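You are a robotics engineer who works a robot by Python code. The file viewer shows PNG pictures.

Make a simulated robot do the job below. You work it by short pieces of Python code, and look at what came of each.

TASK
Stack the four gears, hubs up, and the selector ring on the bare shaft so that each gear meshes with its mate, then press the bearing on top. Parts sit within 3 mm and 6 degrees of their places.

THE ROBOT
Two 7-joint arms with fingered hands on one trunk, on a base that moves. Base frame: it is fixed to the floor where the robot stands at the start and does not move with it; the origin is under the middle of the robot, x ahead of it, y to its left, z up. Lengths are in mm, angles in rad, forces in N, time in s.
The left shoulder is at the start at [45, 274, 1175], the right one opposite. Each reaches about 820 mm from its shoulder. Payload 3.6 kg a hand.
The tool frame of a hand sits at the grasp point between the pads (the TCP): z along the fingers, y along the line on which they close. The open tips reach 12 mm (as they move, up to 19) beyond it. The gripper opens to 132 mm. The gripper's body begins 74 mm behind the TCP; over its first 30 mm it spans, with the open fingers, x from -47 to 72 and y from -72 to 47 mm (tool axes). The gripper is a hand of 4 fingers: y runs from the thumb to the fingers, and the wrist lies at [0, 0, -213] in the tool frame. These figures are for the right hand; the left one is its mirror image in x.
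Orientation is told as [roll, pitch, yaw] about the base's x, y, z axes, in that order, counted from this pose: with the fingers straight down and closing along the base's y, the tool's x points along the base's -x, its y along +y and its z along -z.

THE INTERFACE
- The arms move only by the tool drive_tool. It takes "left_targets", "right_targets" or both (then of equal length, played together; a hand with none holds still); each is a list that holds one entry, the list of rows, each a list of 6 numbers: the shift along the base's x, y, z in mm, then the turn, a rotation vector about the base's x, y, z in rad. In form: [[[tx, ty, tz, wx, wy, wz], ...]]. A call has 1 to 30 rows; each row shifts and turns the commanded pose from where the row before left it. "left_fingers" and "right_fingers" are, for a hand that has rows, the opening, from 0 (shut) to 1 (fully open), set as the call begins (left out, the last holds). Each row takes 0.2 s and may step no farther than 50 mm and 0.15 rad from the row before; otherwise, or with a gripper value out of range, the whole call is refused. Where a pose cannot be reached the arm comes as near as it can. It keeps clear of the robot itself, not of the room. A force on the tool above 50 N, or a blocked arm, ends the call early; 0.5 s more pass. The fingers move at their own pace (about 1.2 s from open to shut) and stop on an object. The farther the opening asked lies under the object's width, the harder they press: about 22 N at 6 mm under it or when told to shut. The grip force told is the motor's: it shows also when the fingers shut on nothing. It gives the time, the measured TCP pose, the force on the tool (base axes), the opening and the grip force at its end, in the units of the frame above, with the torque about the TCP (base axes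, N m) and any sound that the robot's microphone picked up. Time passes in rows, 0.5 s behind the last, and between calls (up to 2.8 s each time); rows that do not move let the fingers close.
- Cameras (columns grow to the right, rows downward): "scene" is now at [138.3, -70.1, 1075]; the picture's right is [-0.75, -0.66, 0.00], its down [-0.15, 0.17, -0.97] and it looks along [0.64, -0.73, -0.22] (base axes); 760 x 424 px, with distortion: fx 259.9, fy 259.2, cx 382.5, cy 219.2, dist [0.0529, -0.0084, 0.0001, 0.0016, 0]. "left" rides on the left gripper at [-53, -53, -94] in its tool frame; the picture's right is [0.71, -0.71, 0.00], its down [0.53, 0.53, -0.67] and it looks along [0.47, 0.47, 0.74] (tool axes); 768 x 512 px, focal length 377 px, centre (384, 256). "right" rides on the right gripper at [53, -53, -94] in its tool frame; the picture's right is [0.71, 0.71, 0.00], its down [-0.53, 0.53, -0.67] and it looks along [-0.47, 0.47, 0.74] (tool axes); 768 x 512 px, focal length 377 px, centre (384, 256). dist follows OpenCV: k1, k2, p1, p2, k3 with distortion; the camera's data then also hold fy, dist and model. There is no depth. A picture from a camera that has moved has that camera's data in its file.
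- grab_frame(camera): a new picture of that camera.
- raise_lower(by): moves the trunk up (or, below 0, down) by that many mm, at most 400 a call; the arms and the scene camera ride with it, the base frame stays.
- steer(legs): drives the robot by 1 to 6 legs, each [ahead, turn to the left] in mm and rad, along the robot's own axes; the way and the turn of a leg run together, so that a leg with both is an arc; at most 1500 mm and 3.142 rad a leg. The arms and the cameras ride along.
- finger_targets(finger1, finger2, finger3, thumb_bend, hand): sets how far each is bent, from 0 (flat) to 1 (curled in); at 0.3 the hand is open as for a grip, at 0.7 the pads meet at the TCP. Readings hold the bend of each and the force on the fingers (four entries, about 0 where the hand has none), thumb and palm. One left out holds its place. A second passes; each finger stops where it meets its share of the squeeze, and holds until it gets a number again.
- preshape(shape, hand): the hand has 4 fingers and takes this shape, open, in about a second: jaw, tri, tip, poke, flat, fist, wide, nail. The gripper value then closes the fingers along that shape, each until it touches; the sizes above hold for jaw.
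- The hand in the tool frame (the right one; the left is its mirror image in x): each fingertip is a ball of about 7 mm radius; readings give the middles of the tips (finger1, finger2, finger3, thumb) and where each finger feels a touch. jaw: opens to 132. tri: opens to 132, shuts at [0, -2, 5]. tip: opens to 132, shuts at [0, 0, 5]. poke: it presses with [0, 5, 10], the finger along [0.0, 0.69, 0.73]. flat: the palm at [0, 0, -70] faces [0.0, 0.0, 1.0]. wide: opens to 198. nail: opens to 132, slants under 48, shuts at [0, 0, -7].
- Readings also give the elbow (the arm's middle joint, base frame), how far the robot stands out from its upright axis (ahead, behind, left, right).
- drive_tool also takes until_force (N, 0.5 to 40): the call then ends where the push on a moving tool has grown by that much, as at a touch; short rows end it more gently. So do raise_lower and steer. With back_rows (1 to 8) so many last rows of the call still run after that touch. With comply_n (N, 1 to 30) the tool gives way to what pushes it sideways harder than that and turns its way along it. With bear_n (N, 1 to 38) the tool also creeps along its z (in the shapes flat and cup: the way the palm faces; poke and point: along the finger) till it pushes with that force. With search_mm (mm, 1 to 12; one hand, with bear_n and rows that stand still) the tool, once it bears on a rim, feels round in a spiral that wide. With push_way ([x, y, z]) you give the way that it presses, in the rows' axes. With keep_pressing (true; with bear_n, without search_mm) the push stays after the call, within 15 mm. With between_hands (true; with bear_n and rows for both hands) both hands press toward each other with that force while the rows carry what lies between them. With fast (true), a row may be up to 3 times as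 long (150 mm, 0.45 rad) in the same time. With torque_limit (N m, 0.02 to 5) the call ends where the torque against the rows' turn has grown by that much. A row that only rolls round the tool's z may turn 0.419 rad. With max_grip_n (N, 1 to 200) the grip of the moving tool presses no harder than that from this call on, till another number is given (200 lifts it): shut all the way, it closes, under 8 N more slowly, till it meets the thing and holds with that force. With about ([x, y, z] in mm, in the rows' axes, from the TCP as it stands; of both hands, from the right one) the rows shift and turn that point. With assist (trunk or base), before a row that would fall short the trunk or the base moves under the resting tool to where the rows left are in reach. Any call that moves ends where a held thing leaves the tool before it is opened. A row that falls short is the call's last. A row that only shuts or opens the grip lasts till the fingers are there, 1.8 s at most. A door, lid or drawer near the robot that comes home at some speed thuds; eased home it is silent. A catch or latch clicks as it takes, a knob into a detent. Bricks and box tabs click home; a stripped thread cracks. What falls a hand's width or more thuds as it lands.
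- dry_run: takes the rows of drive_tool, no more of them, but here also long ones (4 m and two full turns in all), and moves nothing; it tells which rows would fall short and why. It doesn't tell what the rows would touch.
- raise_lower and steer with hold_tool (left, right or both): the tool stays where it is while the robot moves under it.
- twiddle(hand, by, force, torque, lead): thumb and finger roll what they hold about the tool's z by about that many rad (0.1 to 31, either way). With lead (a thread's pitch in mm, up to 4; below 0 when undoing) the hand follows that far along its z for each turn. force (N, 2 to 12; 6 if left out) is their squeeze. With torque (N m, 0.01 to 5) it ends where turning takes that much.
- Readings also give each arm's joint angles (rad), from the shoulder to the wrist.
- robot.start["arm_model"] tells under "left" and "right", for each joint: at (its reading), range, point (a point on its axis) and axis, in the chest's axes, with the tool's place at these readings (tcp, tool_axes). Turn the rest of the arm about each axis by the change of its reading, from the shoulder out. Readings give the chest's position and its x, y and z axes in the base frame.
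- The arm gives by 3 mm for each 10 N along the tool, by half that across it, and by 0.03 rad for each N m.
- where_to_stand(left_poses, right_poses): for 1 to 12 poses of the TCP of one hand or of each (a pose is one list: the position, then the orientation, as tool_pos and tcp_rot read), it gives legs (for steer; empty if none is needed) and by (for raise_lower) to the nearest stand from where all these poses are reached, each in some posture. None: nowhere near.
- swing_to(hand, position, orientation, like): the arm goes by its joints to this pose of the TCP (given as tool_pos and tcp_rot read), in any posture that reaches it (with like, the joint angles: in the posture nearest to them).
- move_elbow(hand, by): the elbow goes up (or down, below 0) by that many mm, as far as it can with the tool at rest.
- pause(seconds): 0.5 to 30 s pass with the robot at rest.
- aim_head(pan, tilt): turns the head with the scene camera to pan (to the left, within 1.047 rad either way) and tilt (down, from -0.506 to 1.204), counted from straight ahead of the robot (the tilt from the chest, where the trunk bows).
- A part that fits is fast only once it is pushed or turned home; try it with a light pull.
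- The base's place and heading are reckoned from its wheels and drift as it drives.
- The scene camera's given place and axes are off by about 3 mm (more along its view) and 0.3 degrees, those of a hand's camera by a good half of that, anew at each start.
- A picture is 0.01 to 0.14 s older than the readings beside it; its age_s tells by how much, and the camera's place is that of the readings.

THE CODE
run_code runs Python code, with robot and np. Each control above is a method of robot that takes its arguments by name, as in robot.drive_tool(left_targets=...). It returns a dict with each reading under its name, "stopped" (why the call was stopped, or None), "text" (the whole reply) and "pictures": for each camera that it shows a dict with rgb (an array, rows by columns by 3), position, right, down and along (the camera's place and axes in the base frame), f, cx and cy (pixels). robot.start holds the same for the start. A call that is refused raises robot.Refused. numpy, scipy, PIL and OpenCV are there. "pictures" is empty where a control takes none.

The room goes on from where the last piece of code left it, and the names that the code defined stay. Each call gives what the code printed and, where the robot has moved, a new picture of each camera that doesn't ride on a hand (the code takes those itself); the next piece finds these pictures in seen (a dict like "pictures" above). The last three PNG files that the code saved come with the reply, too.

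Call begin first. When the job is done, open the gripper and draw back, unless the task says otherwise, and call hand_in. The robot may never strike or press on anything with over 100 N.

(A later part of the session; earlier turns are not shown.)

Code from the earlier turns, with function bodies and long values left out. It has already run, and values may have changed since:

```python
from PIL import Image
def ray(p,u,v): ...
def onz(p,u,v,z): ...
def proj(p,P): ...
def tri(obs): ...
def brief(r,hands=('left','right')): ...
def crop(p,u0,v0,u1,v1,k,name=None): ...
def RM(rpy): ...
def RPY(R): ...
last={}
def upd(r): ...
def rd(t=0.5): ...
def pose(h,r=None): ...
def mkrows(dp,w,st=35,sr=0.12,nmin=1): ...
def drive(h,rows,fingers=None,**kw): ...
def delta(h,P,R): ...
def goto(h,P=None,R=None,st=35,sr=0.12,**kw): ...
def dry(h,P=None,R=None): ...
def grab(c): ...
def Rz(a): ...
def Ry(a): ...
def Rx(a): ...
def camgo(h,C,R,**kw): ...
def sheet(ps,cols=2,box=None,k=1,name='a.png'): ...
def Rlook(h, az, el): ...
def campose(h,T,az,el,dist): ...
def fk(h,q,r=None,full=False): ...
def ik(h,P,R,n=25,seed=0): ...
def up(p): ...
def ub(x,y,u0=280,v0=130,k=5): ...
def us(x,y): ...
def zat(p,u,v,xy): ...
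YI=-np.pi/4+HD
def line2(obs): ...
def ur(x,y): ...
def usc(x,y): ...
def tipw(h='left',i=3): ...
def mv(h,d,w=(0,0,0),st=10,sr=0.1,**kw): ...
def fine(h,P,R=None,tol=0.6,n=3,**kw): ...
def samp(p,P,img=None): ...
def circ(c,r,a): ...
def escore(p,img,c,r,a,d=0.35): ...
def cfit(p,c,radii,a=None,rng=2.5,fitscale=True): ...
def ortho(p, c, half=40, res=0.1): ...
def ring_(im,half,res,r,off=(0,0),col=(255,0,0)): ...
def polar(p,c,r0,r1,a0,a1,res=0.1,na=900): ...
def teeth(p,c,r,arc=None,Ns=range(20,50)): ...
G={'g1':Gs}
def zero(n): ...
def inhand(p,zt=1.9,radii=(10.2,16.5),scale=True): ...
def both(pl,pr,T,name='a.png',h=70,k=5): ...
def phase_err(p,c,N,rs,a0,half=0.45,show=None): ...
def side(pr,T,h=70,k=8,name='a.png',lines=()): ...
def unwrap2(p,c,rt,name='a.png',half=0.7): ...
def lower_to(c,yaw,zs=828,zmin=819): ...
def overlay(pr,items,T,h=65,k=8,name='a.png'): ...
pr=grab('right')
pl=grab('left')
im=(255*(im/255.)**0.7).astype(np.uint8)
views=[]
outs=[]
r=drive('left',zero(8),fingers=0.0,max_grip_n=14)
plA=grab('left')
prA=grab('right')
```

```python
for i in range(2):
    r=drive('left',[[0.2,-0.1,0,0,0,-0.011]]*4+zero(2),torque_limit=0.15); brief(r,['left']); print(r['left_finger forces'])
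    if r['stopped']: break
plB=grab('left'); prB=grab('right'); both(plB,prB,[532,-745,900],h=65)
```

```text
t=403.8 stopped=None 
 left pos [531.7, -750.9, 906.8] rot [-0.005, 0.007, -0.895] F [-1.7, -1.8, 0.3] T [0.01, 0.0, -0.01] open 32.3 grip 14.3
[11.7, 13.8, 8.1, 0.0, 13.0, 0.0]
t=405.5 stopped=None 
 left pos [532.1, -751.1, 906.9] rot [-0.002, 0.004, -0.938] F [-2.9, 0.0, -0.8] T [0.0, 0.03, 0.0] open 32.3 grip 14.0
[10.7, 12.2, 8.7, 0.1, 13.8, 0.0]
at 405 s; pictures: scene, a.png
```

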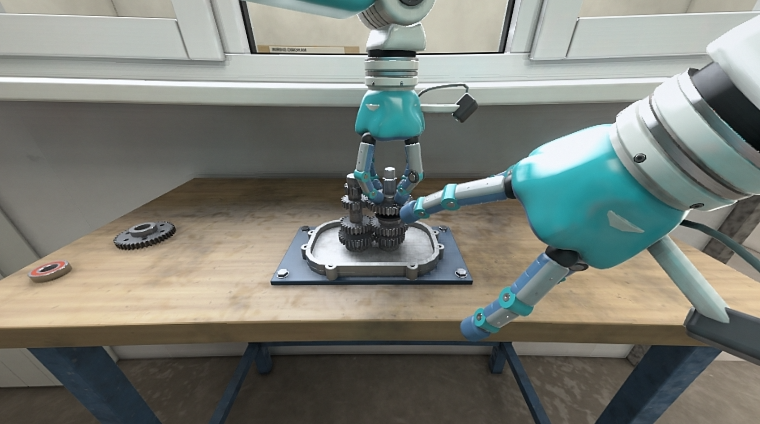

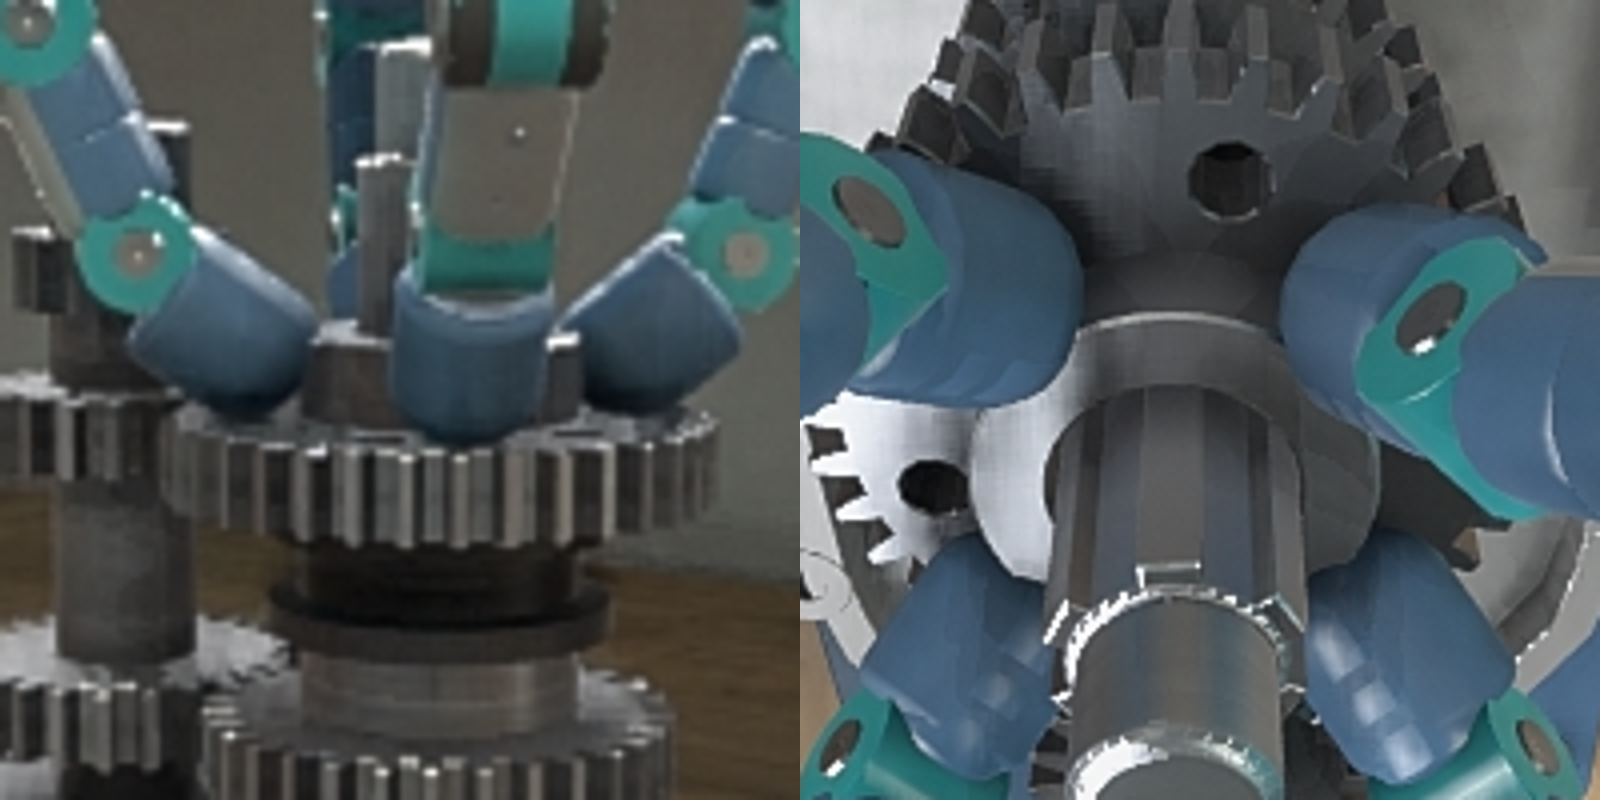

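```python
r=drive('left',[[-0.1,0,0,0,0,-0.01]]*4+zero(2),torque_limit=0.15); brief(r,['left'])
plC=grab('left')
r=drive('left',zero(3),fingers=0.36)
r=mv('left',[0,0,25],st=4,until_force=5); r=mv('left',[0,0,45],st=10)
def meshview(z,y):
    goto('left',[520,-720,978],RM([0,0,YI+1.57]),fingers=0.9); goto('left',[520,-720,965],None); rd(); p=grab('left')
    Image.fromarray(ortho(p,[535.5,y,z],20,.05)).save('a.png'); return p
p=meshview(895.5,-719)
```

```text
t=407.2 stopped=None 
 left pos [532.0, -751.3, 908.8] rot [-0.003, 0.005, -0.976] F [-0.6, -0.6, -0.2] T [0.04, 0.01, 0.03] open 32.2 grip 13.6
at 417 s; pictures: scene, a.png
```

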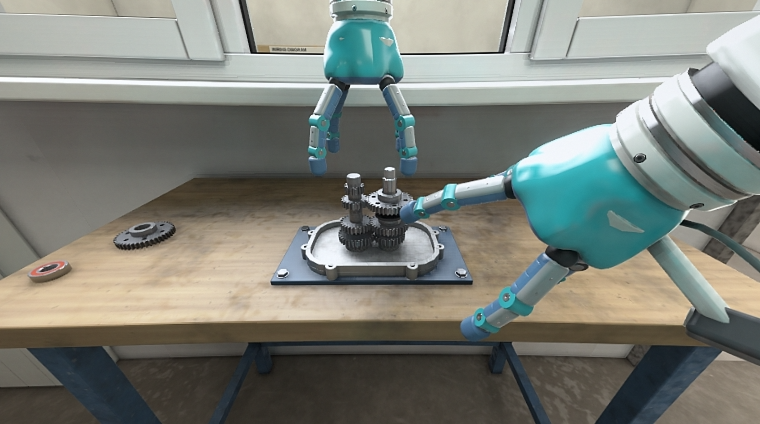

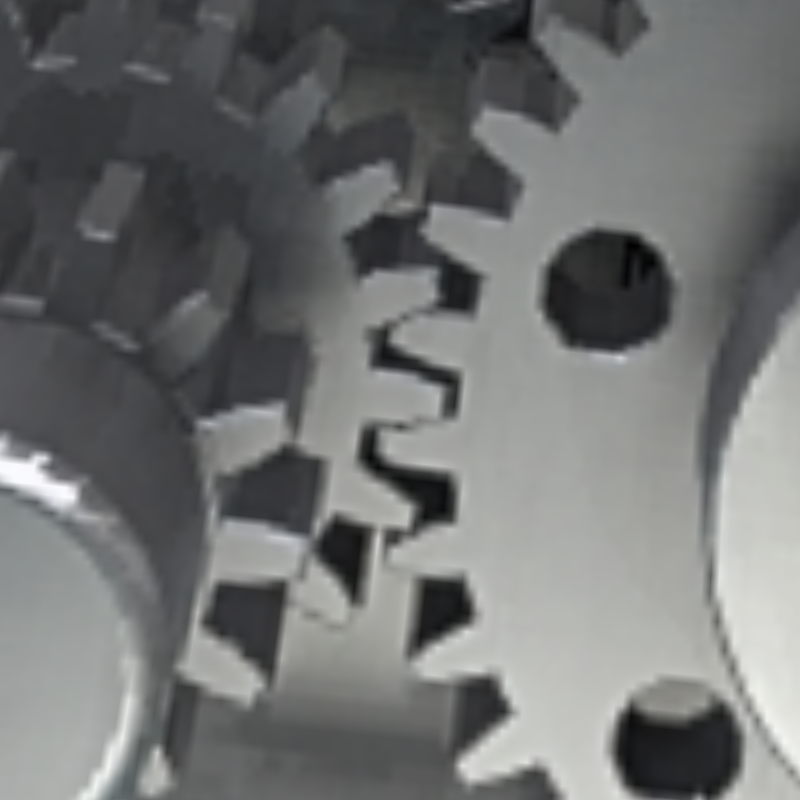

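```python
goto('left',[520,-720,985],None); goto('left',[560,-560,975],RM([0,0,YI]),st=30)
goto('left',[G['g4'][0]-5,G['g4'][1],900],RM([0,0,YI]),st=30)
fine('left',[G['g4'][0],G['g4'][1],862],RM([0,0,YI]),st=15,fingers=0.9,tol=0.9); rd(); pl=grab('left')
x,sc=cfit(pl,G['g4'],[10.2,16.5],fitscale=False); print(x,sc,teeth(pl,[x[0],x[1],810],[35.3,35.9])); brief(last,['left'])
crop(pl,244,60,524,280,4,'b.png'); unwrap2(pl,[x[0],x[1],810],37.6);
```

```text
[ 627.662 -346.515    1.   ] 17.79832408343172 (42, np.float64(0.08206311956600977), np.float64(0.20563275561887165))
t=425.3 stopped=None 
 left pos [624.9, -348.8, 862.6] rot [-0.001, -0.001, -0.896] F [0.9, 0.5, 0.8] T [0.01, 0.01, 0.03] open 119.2 grip 0.1
at 425 s; pictures: scene, b.png, a.png
```

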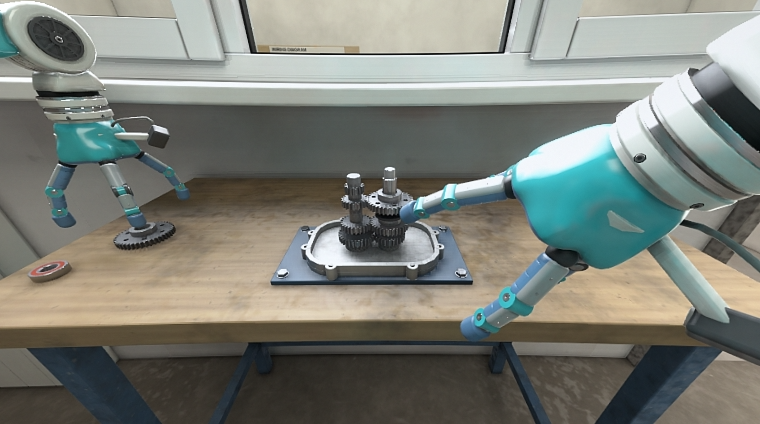

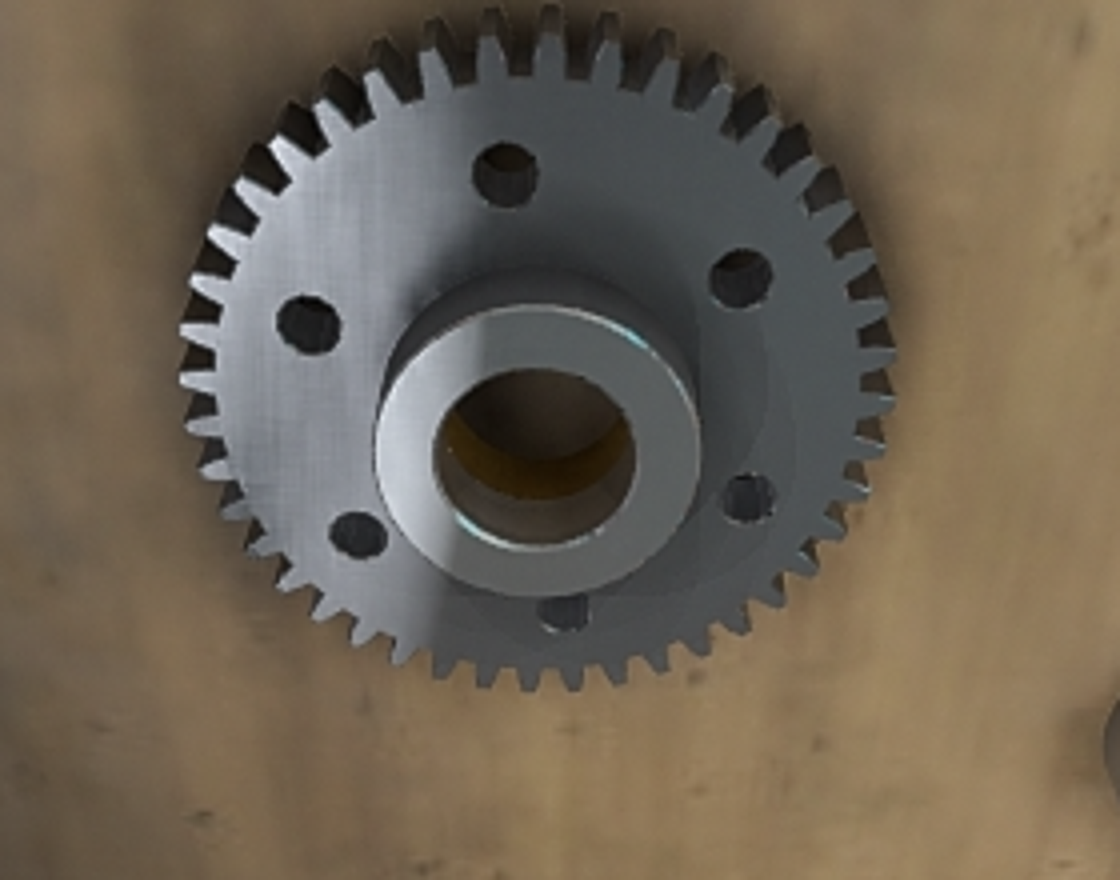

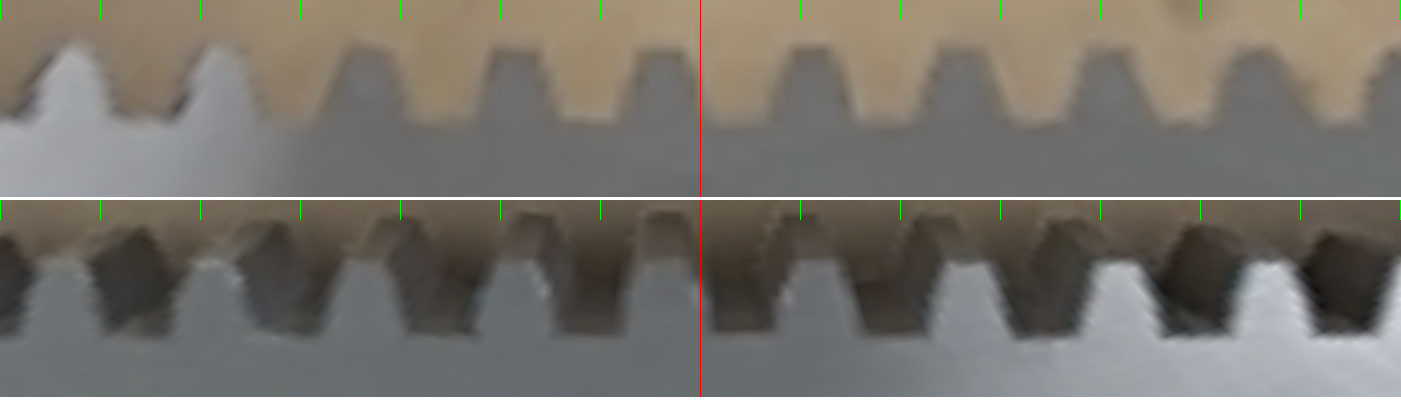

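```python
G['g4']=np.array([x[0],x[1],820])
r=drive('left',zero(2),fingers=0.33)
r=lower_to(G['g4'],YI+0.035)
pl=grab('left'); crop(pl,244,110,524,310,4,'a.png'); print(inhand(pl))
```

```text
[627.7, -346.5, 829.0] [0.002, 0.002, -0.856]
STOP stopped in row 16 (left hand): the force on the tool changed by as much as was asked; the commanded pose now lies on the row's line, as far along as the tool got
t=434.1 stopped=stopped in row 16 (left hand): the force on the tool changed by as much as was asked; the commanded pose now lies on the row's line, as far along as the tool got 
 left pos [627.8, -346.0, 822.2] rot [0.002, 0.002, -0.856] F [-0.3, 0.9, 2.3] T [0.02, -0.01, 0.02] open 43.5 grip 0.0
[0.0, 0.8, 0.6, 0.0, 1.0, 0.1] [[-28.9, 1.0, 5.4], [0.4, 28.2, 5.1], [28.0, -0.3, 5.1], [0.1, -27.9, 4.9]] [None, [0.0, 28.1, 13.5], [27.9, -0.7, 13.5], [-0.2, -30.1, 13.0]]
(array([ 627.575, -347.974,  819.604]), array([-1.348, -1.469,  2.59 ]), np.float64(0.992768770325224))
at 434 s; pictures: scene, a.png
```

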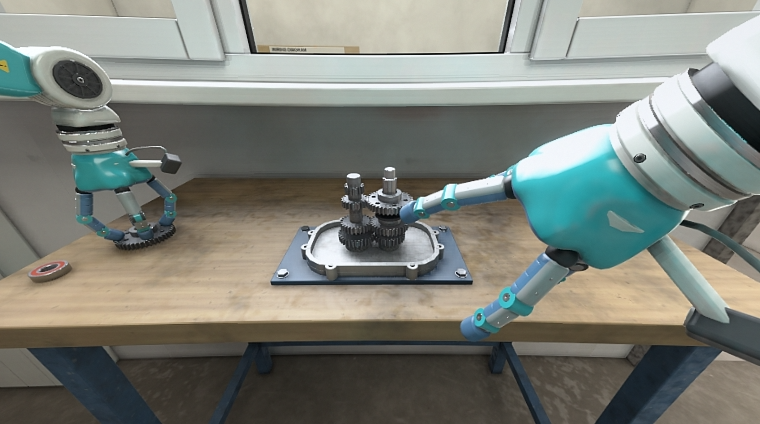

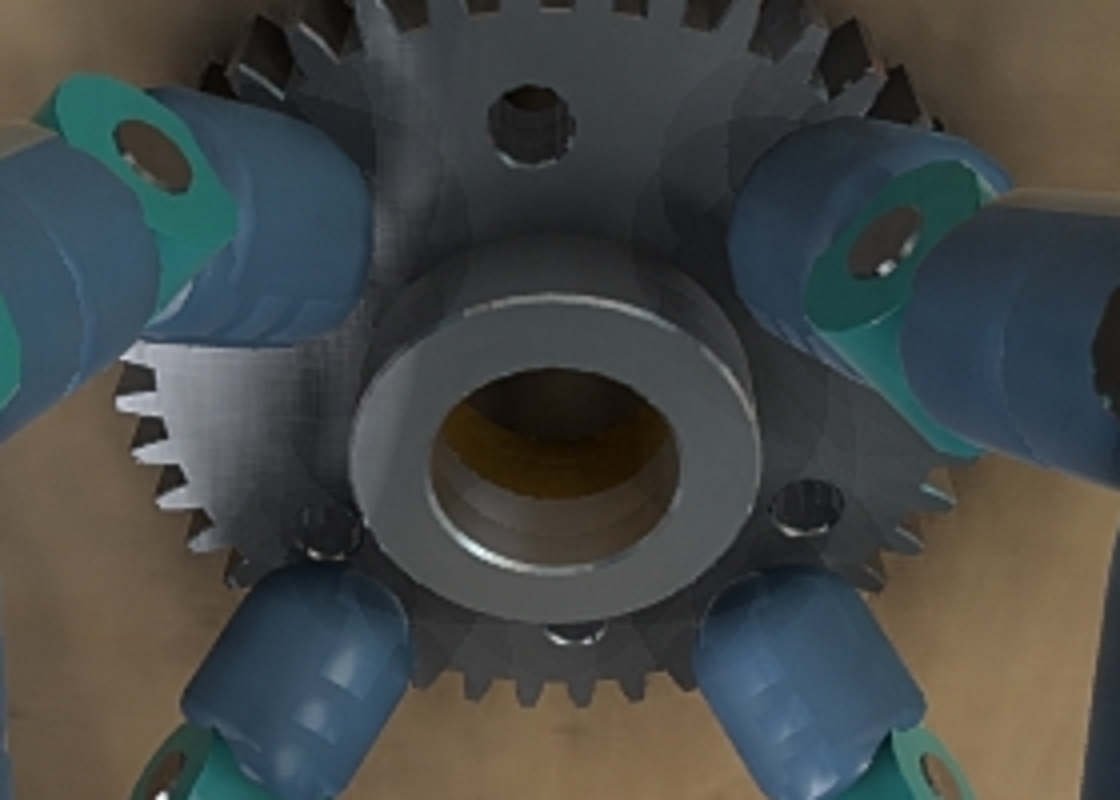

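```python
r=drive('left',[[-0.1,-0.8,0.2,0,0,0]]*2+zero(1)); brief(r,['left'])
r=drive('left',zero(3),fingers=0.28); r=mv('left',[0,0,-1.2],st=0.3,until_force=2); brief(r,['left'])
r=drive('left',zero(8),fingers=0.0,max_grip_n=19); brief(r,['left']); print(r['left_finger forces'],r['left_fingertips'],r.get('left_touch'))
r=mv('left',[0,0,10],st=2); rd(3); brief(last,['left']); print(last['left_mean force'],last['left_finger forces'],last['left_fingertips'],last.get('left_touch'))
pl=grab('left'); crop(pl,244,100,524,300,4,'a.png'); print(inhand(pl))
```

```text
t=434.7 stopped=None 
 left pos [627.2, -346.8, 823.6] rot [0.002, 0.002, -0.856] F [-0.2, -0.5, 0.9] T [0.01, 0.0, 0.0] open 43.5 grip 0.2
STOP stopped in row 1 (left hand): the held thing left the tool; the commanded pose is now the measured one
t=436.9 stopped=stopped in row 1 (left hand): the held thing left the tool; the commanded pose is now the measured one 
 left pos [627.1, -346.6, 823.6] rot [0.002, 0.002, -0.856] F [0.4, -0.8, 0.6] T [-0.02, 0.01, -0.01] open 36.7 grip 0.1
t=438.8 stopped=None 
 left pos [627.2, -346.4, 823.1] rot [0.002, 0.002, -0.856] F [-1.0, 0.8, 0.7] T [-0.01, -0.02, 0.03] open 31.0 grip 13.0
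[11.4, 11.8, 12.0, 0.0, 11.6, 0.1] [[-20.0, 0.2, 4.2], [-0.2, 20.7, 4.7], [21.7, -0.1, 5.3], [-0.1, -20.5, 3.3]] [[-15.4, -0.2, 4.1], [-0.2, 15.5, 5.0], [17.2, 0.4, 5.3], [0.0, -17.2, 3.1]]
t=443.3 stopped=None 
 left pos [628.2, -345.9, 832.3] rot [0.002, 0.002, -0.856] F [0.1, 0.7, -3.1] T [-0.01, -0.03, 0.0] open 30.7 grip 19.3
[0.05, 0.07, -3.0] [16.4, 16.0, 16.6, 0.1, 16.5, 0.0] [[-20.0, 0.2, 4.2], [-0.2, 20.7, 4.7], [19.7, 0.4, 4.9], [0.0, -19.9, 4.7]] [[-16.4, -0.1, 4.5], [-0.3, 16.4, 5.3], [17.6, 0.1, 5.2], [0.0, -16.6, 4.3]]
(array([ 626.857, -347.098,  829.435]), array([-0.031, -1.805,  2.861]), np.float64(0.9899854327509503))
at 443 s; pictures: scene, a.png
```

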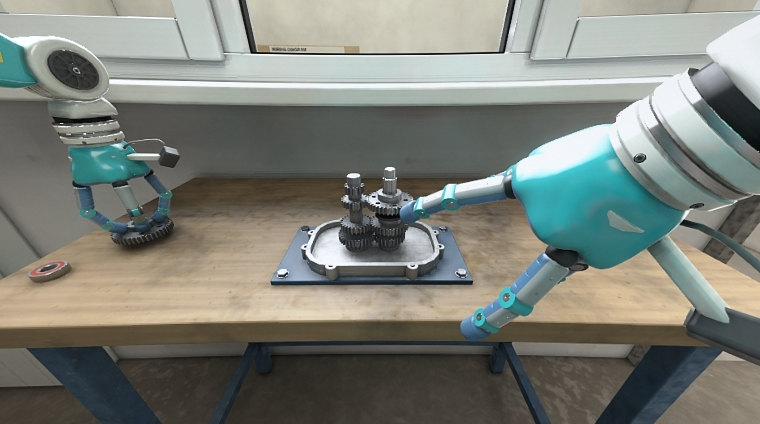

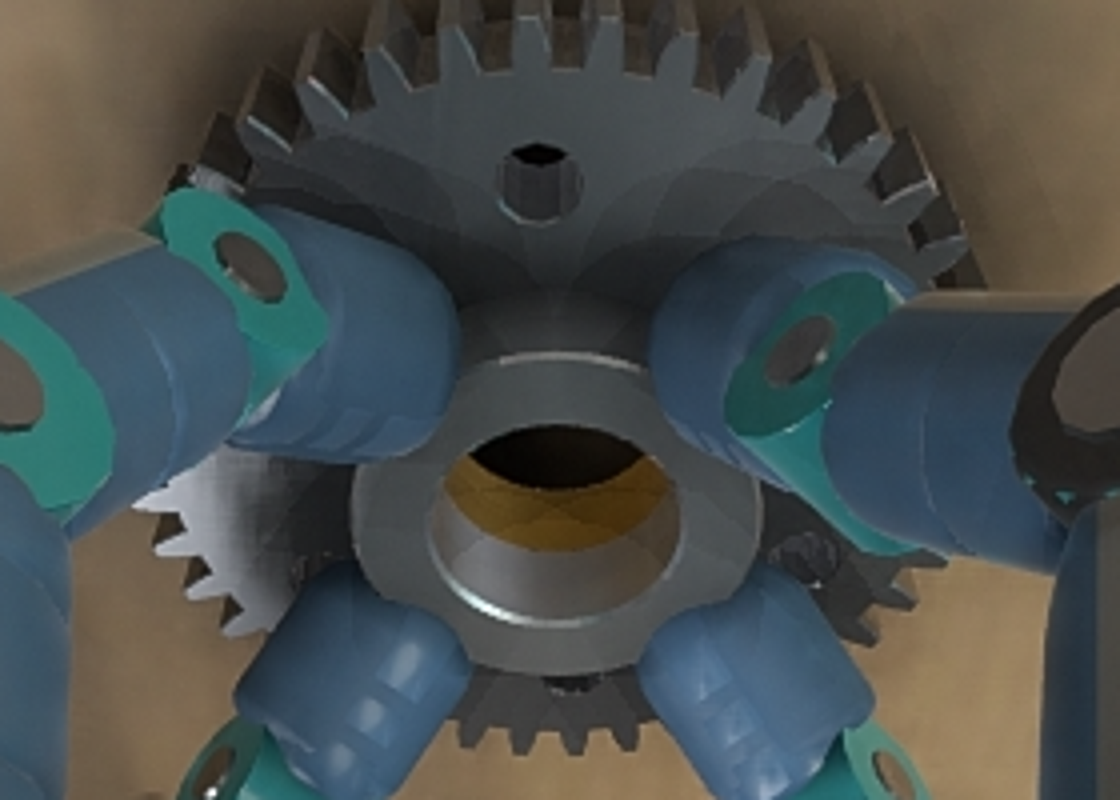

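```python
goto('left',[595,-480,850],None,st=15)
print(last['left_fingertips'],last['left_finger forces'])
goto('left',[575,-560,980],None,st=15)
goto('left',[532.5,-750.5,980],RM([0,0,YI+0.022]),st=15)
r=fine('left',[532.5,-750.5,968],RM([0,0,YI+0.022]),st=4,tol=0.9); brief(last,['left']); print(last['left_finger forces'],last['left_fingertips'])
pl=grab('left'); pr=grab('right'); both(pl,pr,[532,-751,945]); crop(pl,244,100,524,300,4,'b.png');
```

```text
[[-20.0, 0.2, 4.2], [-0.2, 20.7, 4.7], [19.7, 0.4, 4.9], [0.0, -19.9, 4.7]] [16.4, 15.9, 16.6, 0.0, 16.5, 0.1]
t=454.7 stopped=None 
 left pos [532.2, -749.7, 967.5] rot [-0.001, 0.005, -0.865] F [-0.2, -0.8, -3.1] T [0.0, -0.02, -0.03] open 30.7 grip 19.1
[16.2, 15.9, 16.7, 0.0, 16.4, 0.0] [[-20.0, 0.2, 4.2], [-0.2, 20.7, 4.7], [20.0, -0.4, 4.0], [0.0, -19.9, 4.7]]
at 455 s; pictures: scene, a.png, b.png
```

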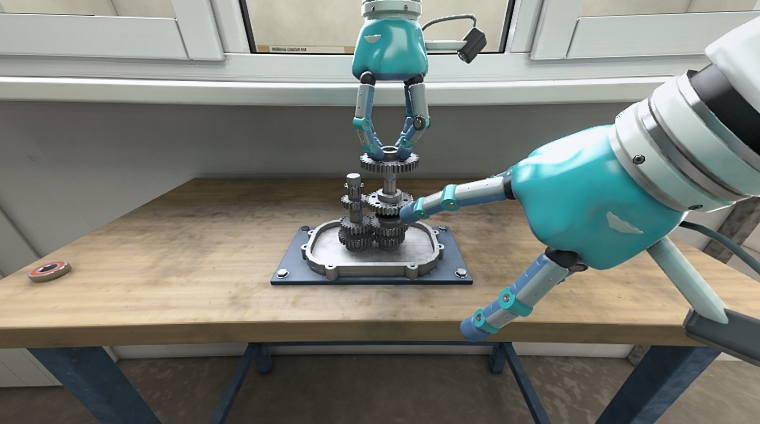

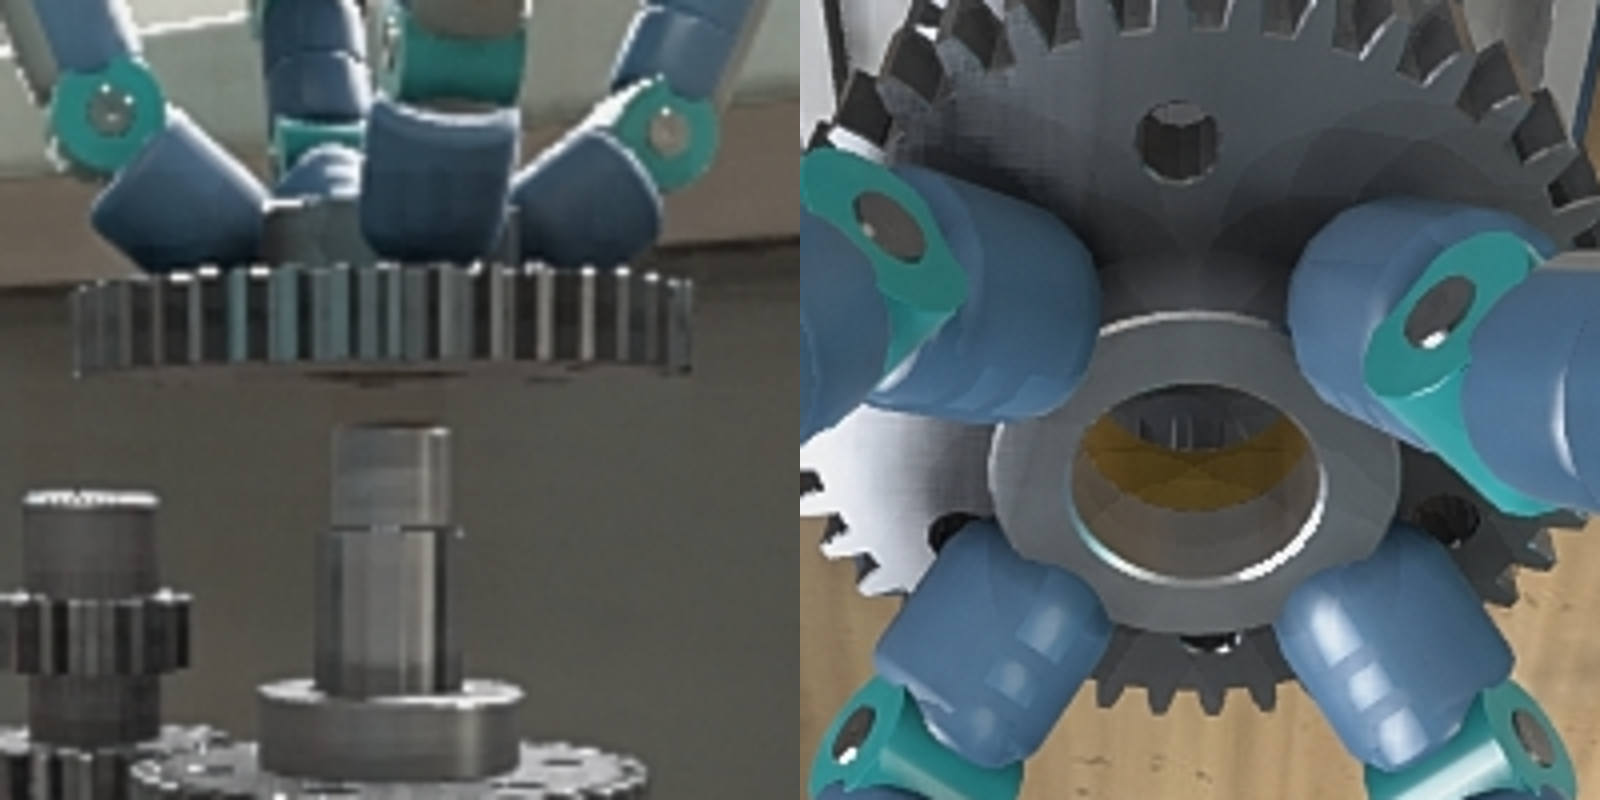

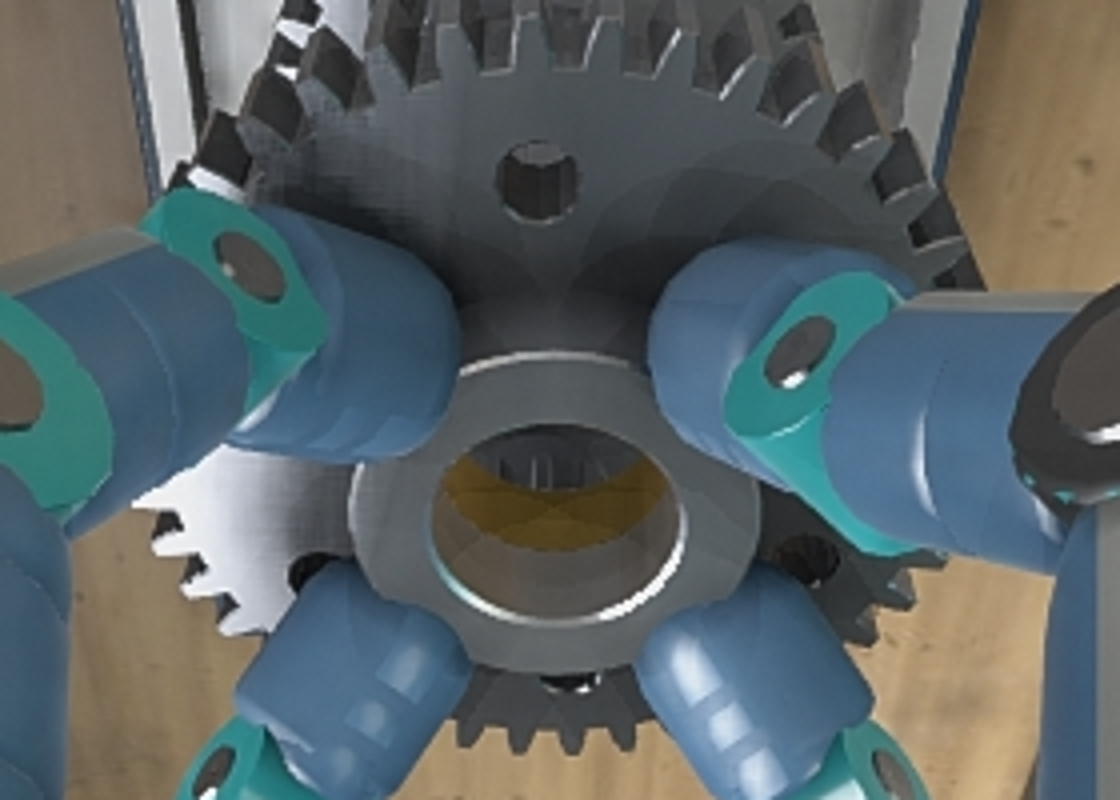

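```python
r=mv('left',[0.4,-1.0,-10],st=1.5,until_force=4); brief(r,['left'])
if not r['stopped']: r=mv('left',[0,0,-16],st=0.8,until_force=4); brief(r,['left'])
print(r['left_fingertips'],r['left_finger forces'])
pl=grab('left'); pr=grab('right'); both(pl,pr,[532,-745,925],h=70); crop(pl,244,100,524,300,4,'b.png');
```

```text
t=456.6 stopped=None 
 left pos [532.9, -749.8, 957.9] rot [-0.001, 0.005, -0.865] F [0.7, -0.1, -2.9] T [-0.01, 0.06, 0.0] open 30.9 grip 19.1
t=461.1 stopped=None 
 left pos [532.9, -751.0, 941.7] rot [-0.001, 0.005, -0.865] F [-0.6, -0.7, -3.6] T [0.03, 0.01, -0.01] open 30.6 grip 18.7
[[-20.0, 0.2, 4.2], [-0.2, 20.7, 4.7], [19.4, 0.7, 5.2], [0.0, -19.9, 4.7]] [16.3, 16.6, 17.6, 0.1, 16.8, 0.0]
at 461 s; pictures: scene, a.png, b.png
```

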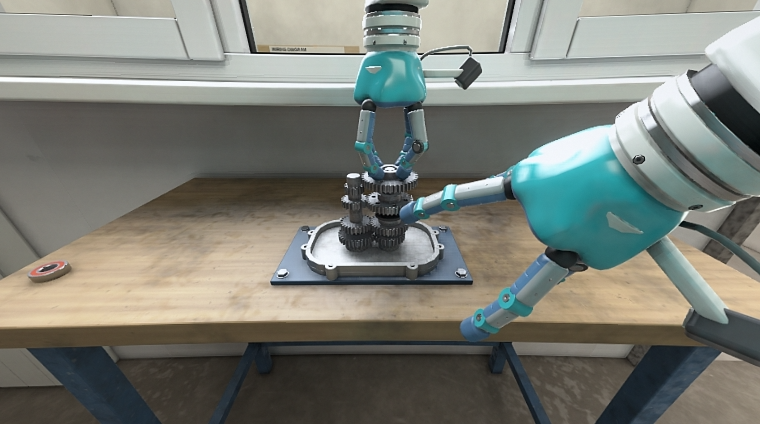

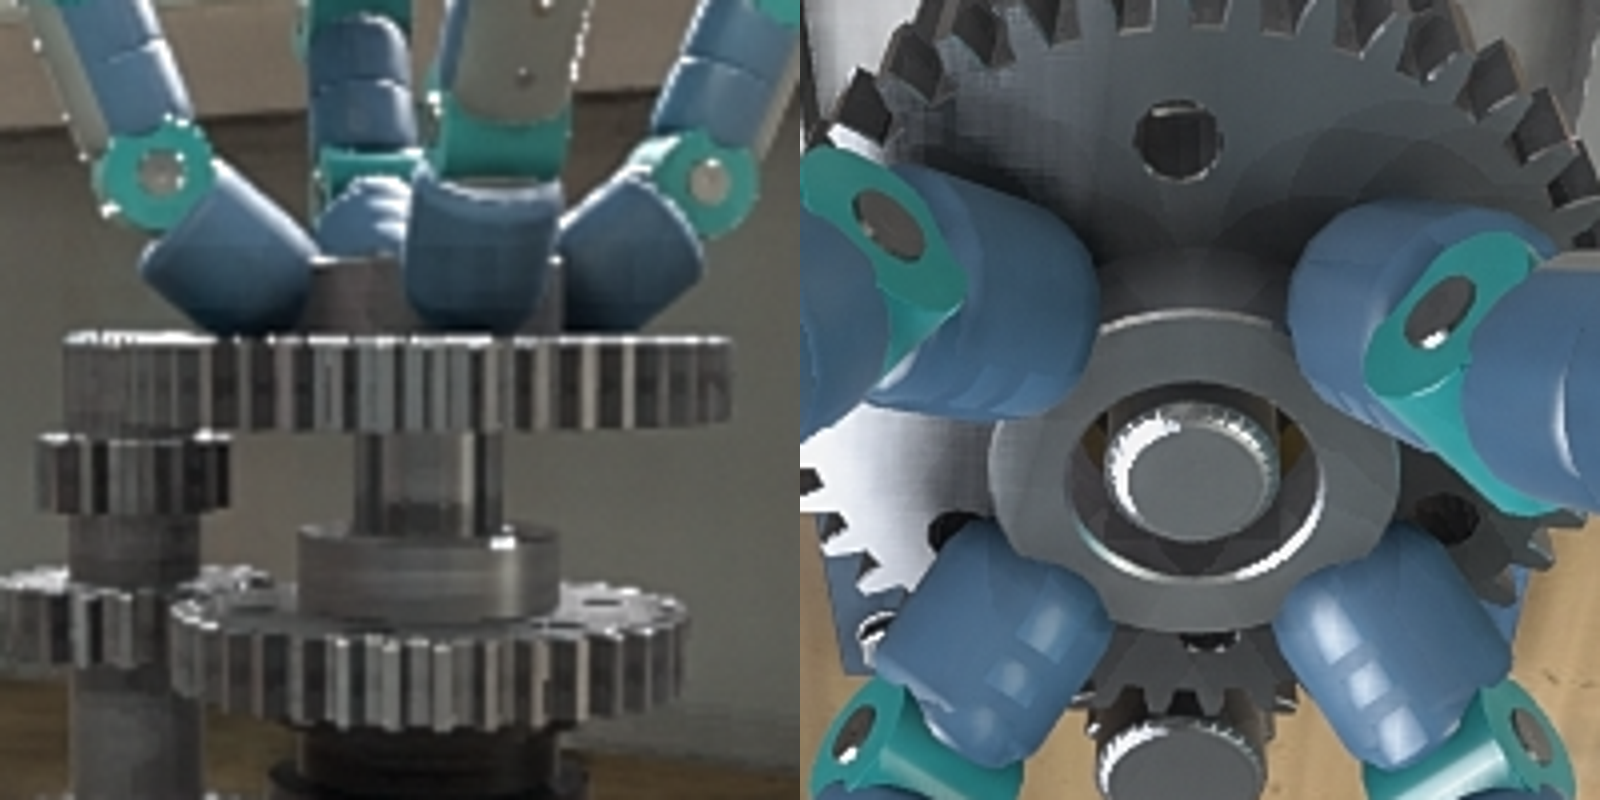

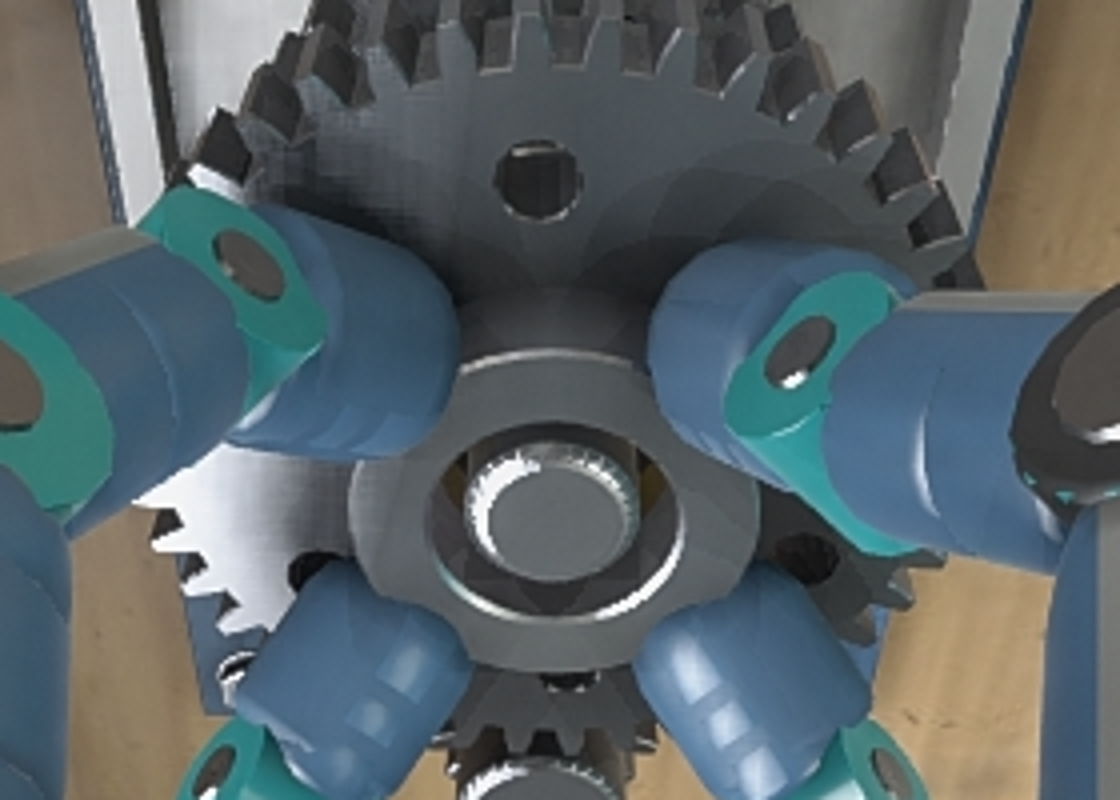

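```python
r=mv('left',[0,0,-18],st=0.6,until_force=5); brief(r,['left'])
print(r['left_fingertips'],r['left_finger forces'])
pl=grab('left'); pr=grab('right'); both(pl,pr,[532,-745,915],h=70); crop(pl,244,100,524,300,4,'b.png');
```

```text
STOP stopped in row 29 (left hand): the force on the tool changed by as much as was asked; the commanded pose now lies on the row's line, as far along as the tool got
t=467.3 stopped=stopped in row 29 (left hand): the force on the tool changed by as much as was asked; the commanded pose now lies on the row's line, as far along as the tool got 
 left pos [532.5, -751.4, 927.8] rot [-0.001, 0.005, -0.865] F [1.7, 0.9, -0.9] T [0.05, 0.02, 0.0] open 30.7 grip 19.2
[[-20.0, 0.2, 4.2], [-0.2, 20.7, 4.7], [19.7, -0.5, 2.9], [0.0, -19.9, 4.7]] [16.7, 17.2, 17.9, 0.0, 16.9, 0.0]
at 467 s; pictures: scene, a.png, b.png
```

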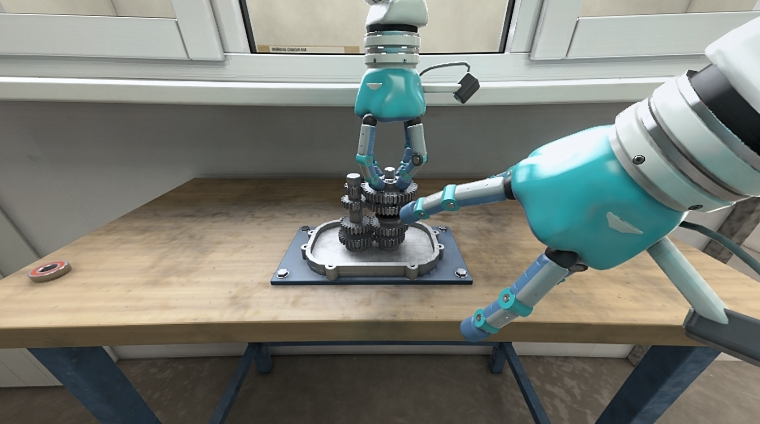

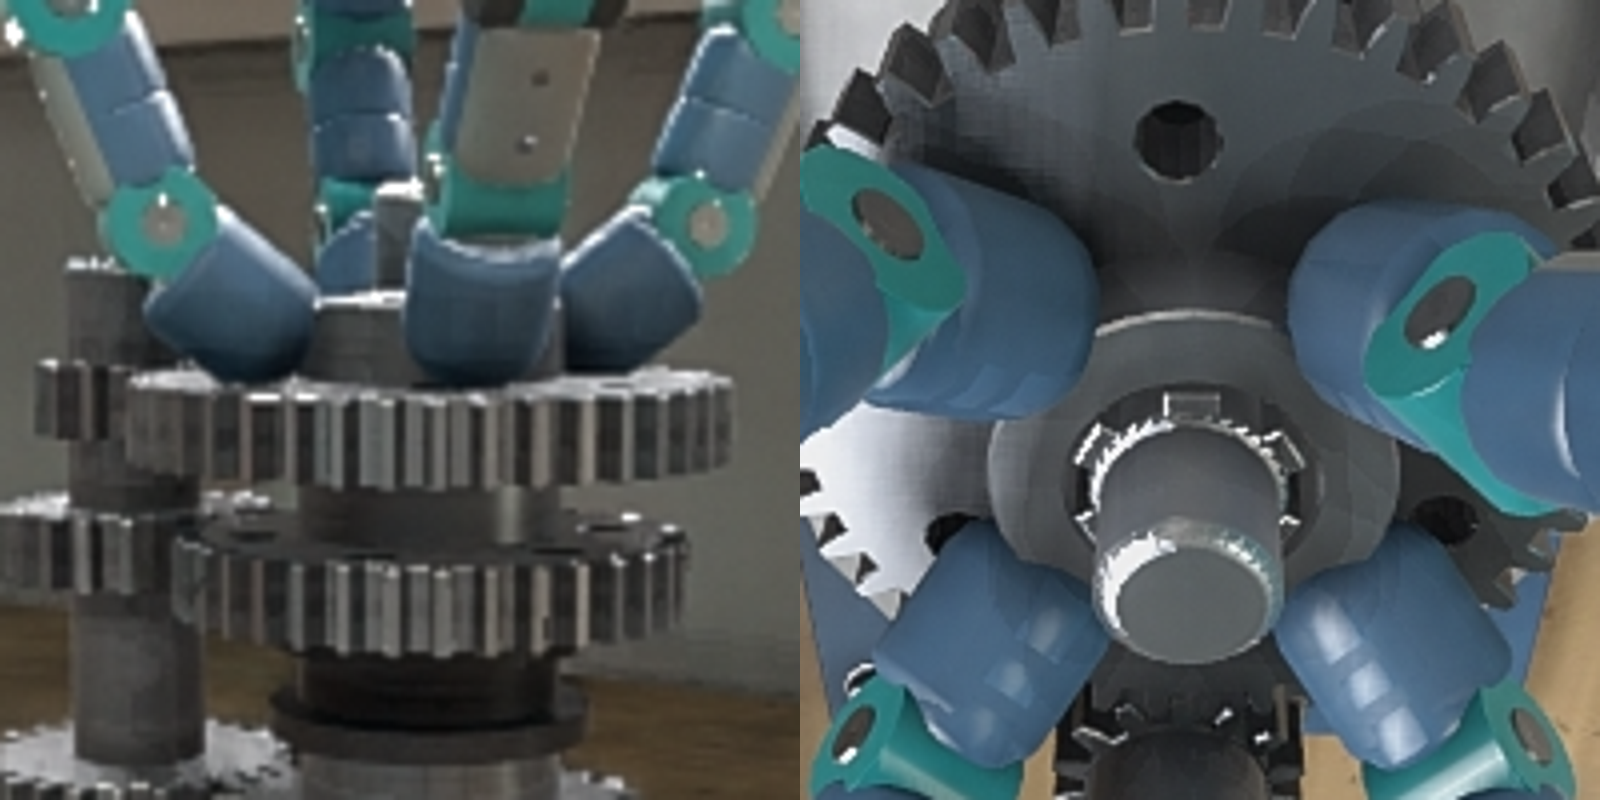

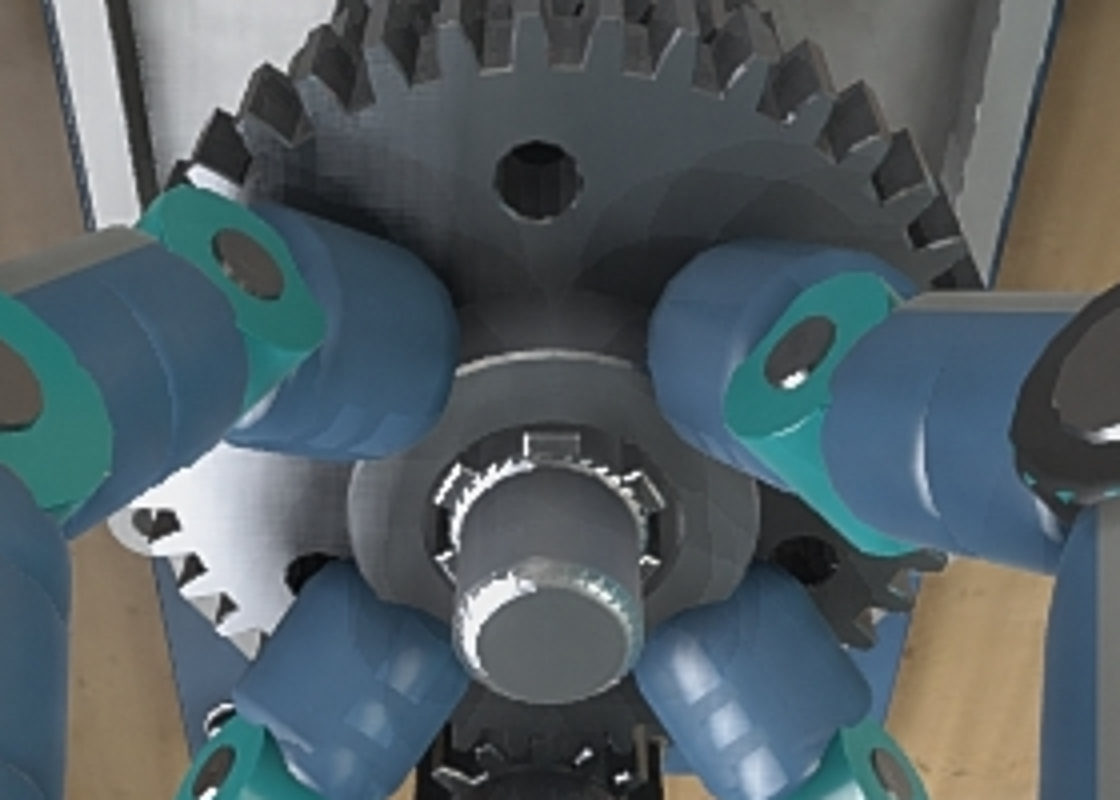

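```python
r=drive('left',zero(3),fingers=0.36)
r=mv('left',[0,0,20],st=4,until_force=5); r=mv('left',[0,0,32],st=10)
pr=grab('right'); side(pr,[532,-735,890],h=80,k=7,name='c.png')
p=meshview(915.5,-715)
```

```text
at 476 s; pictures: scene, c.png, a.png
```

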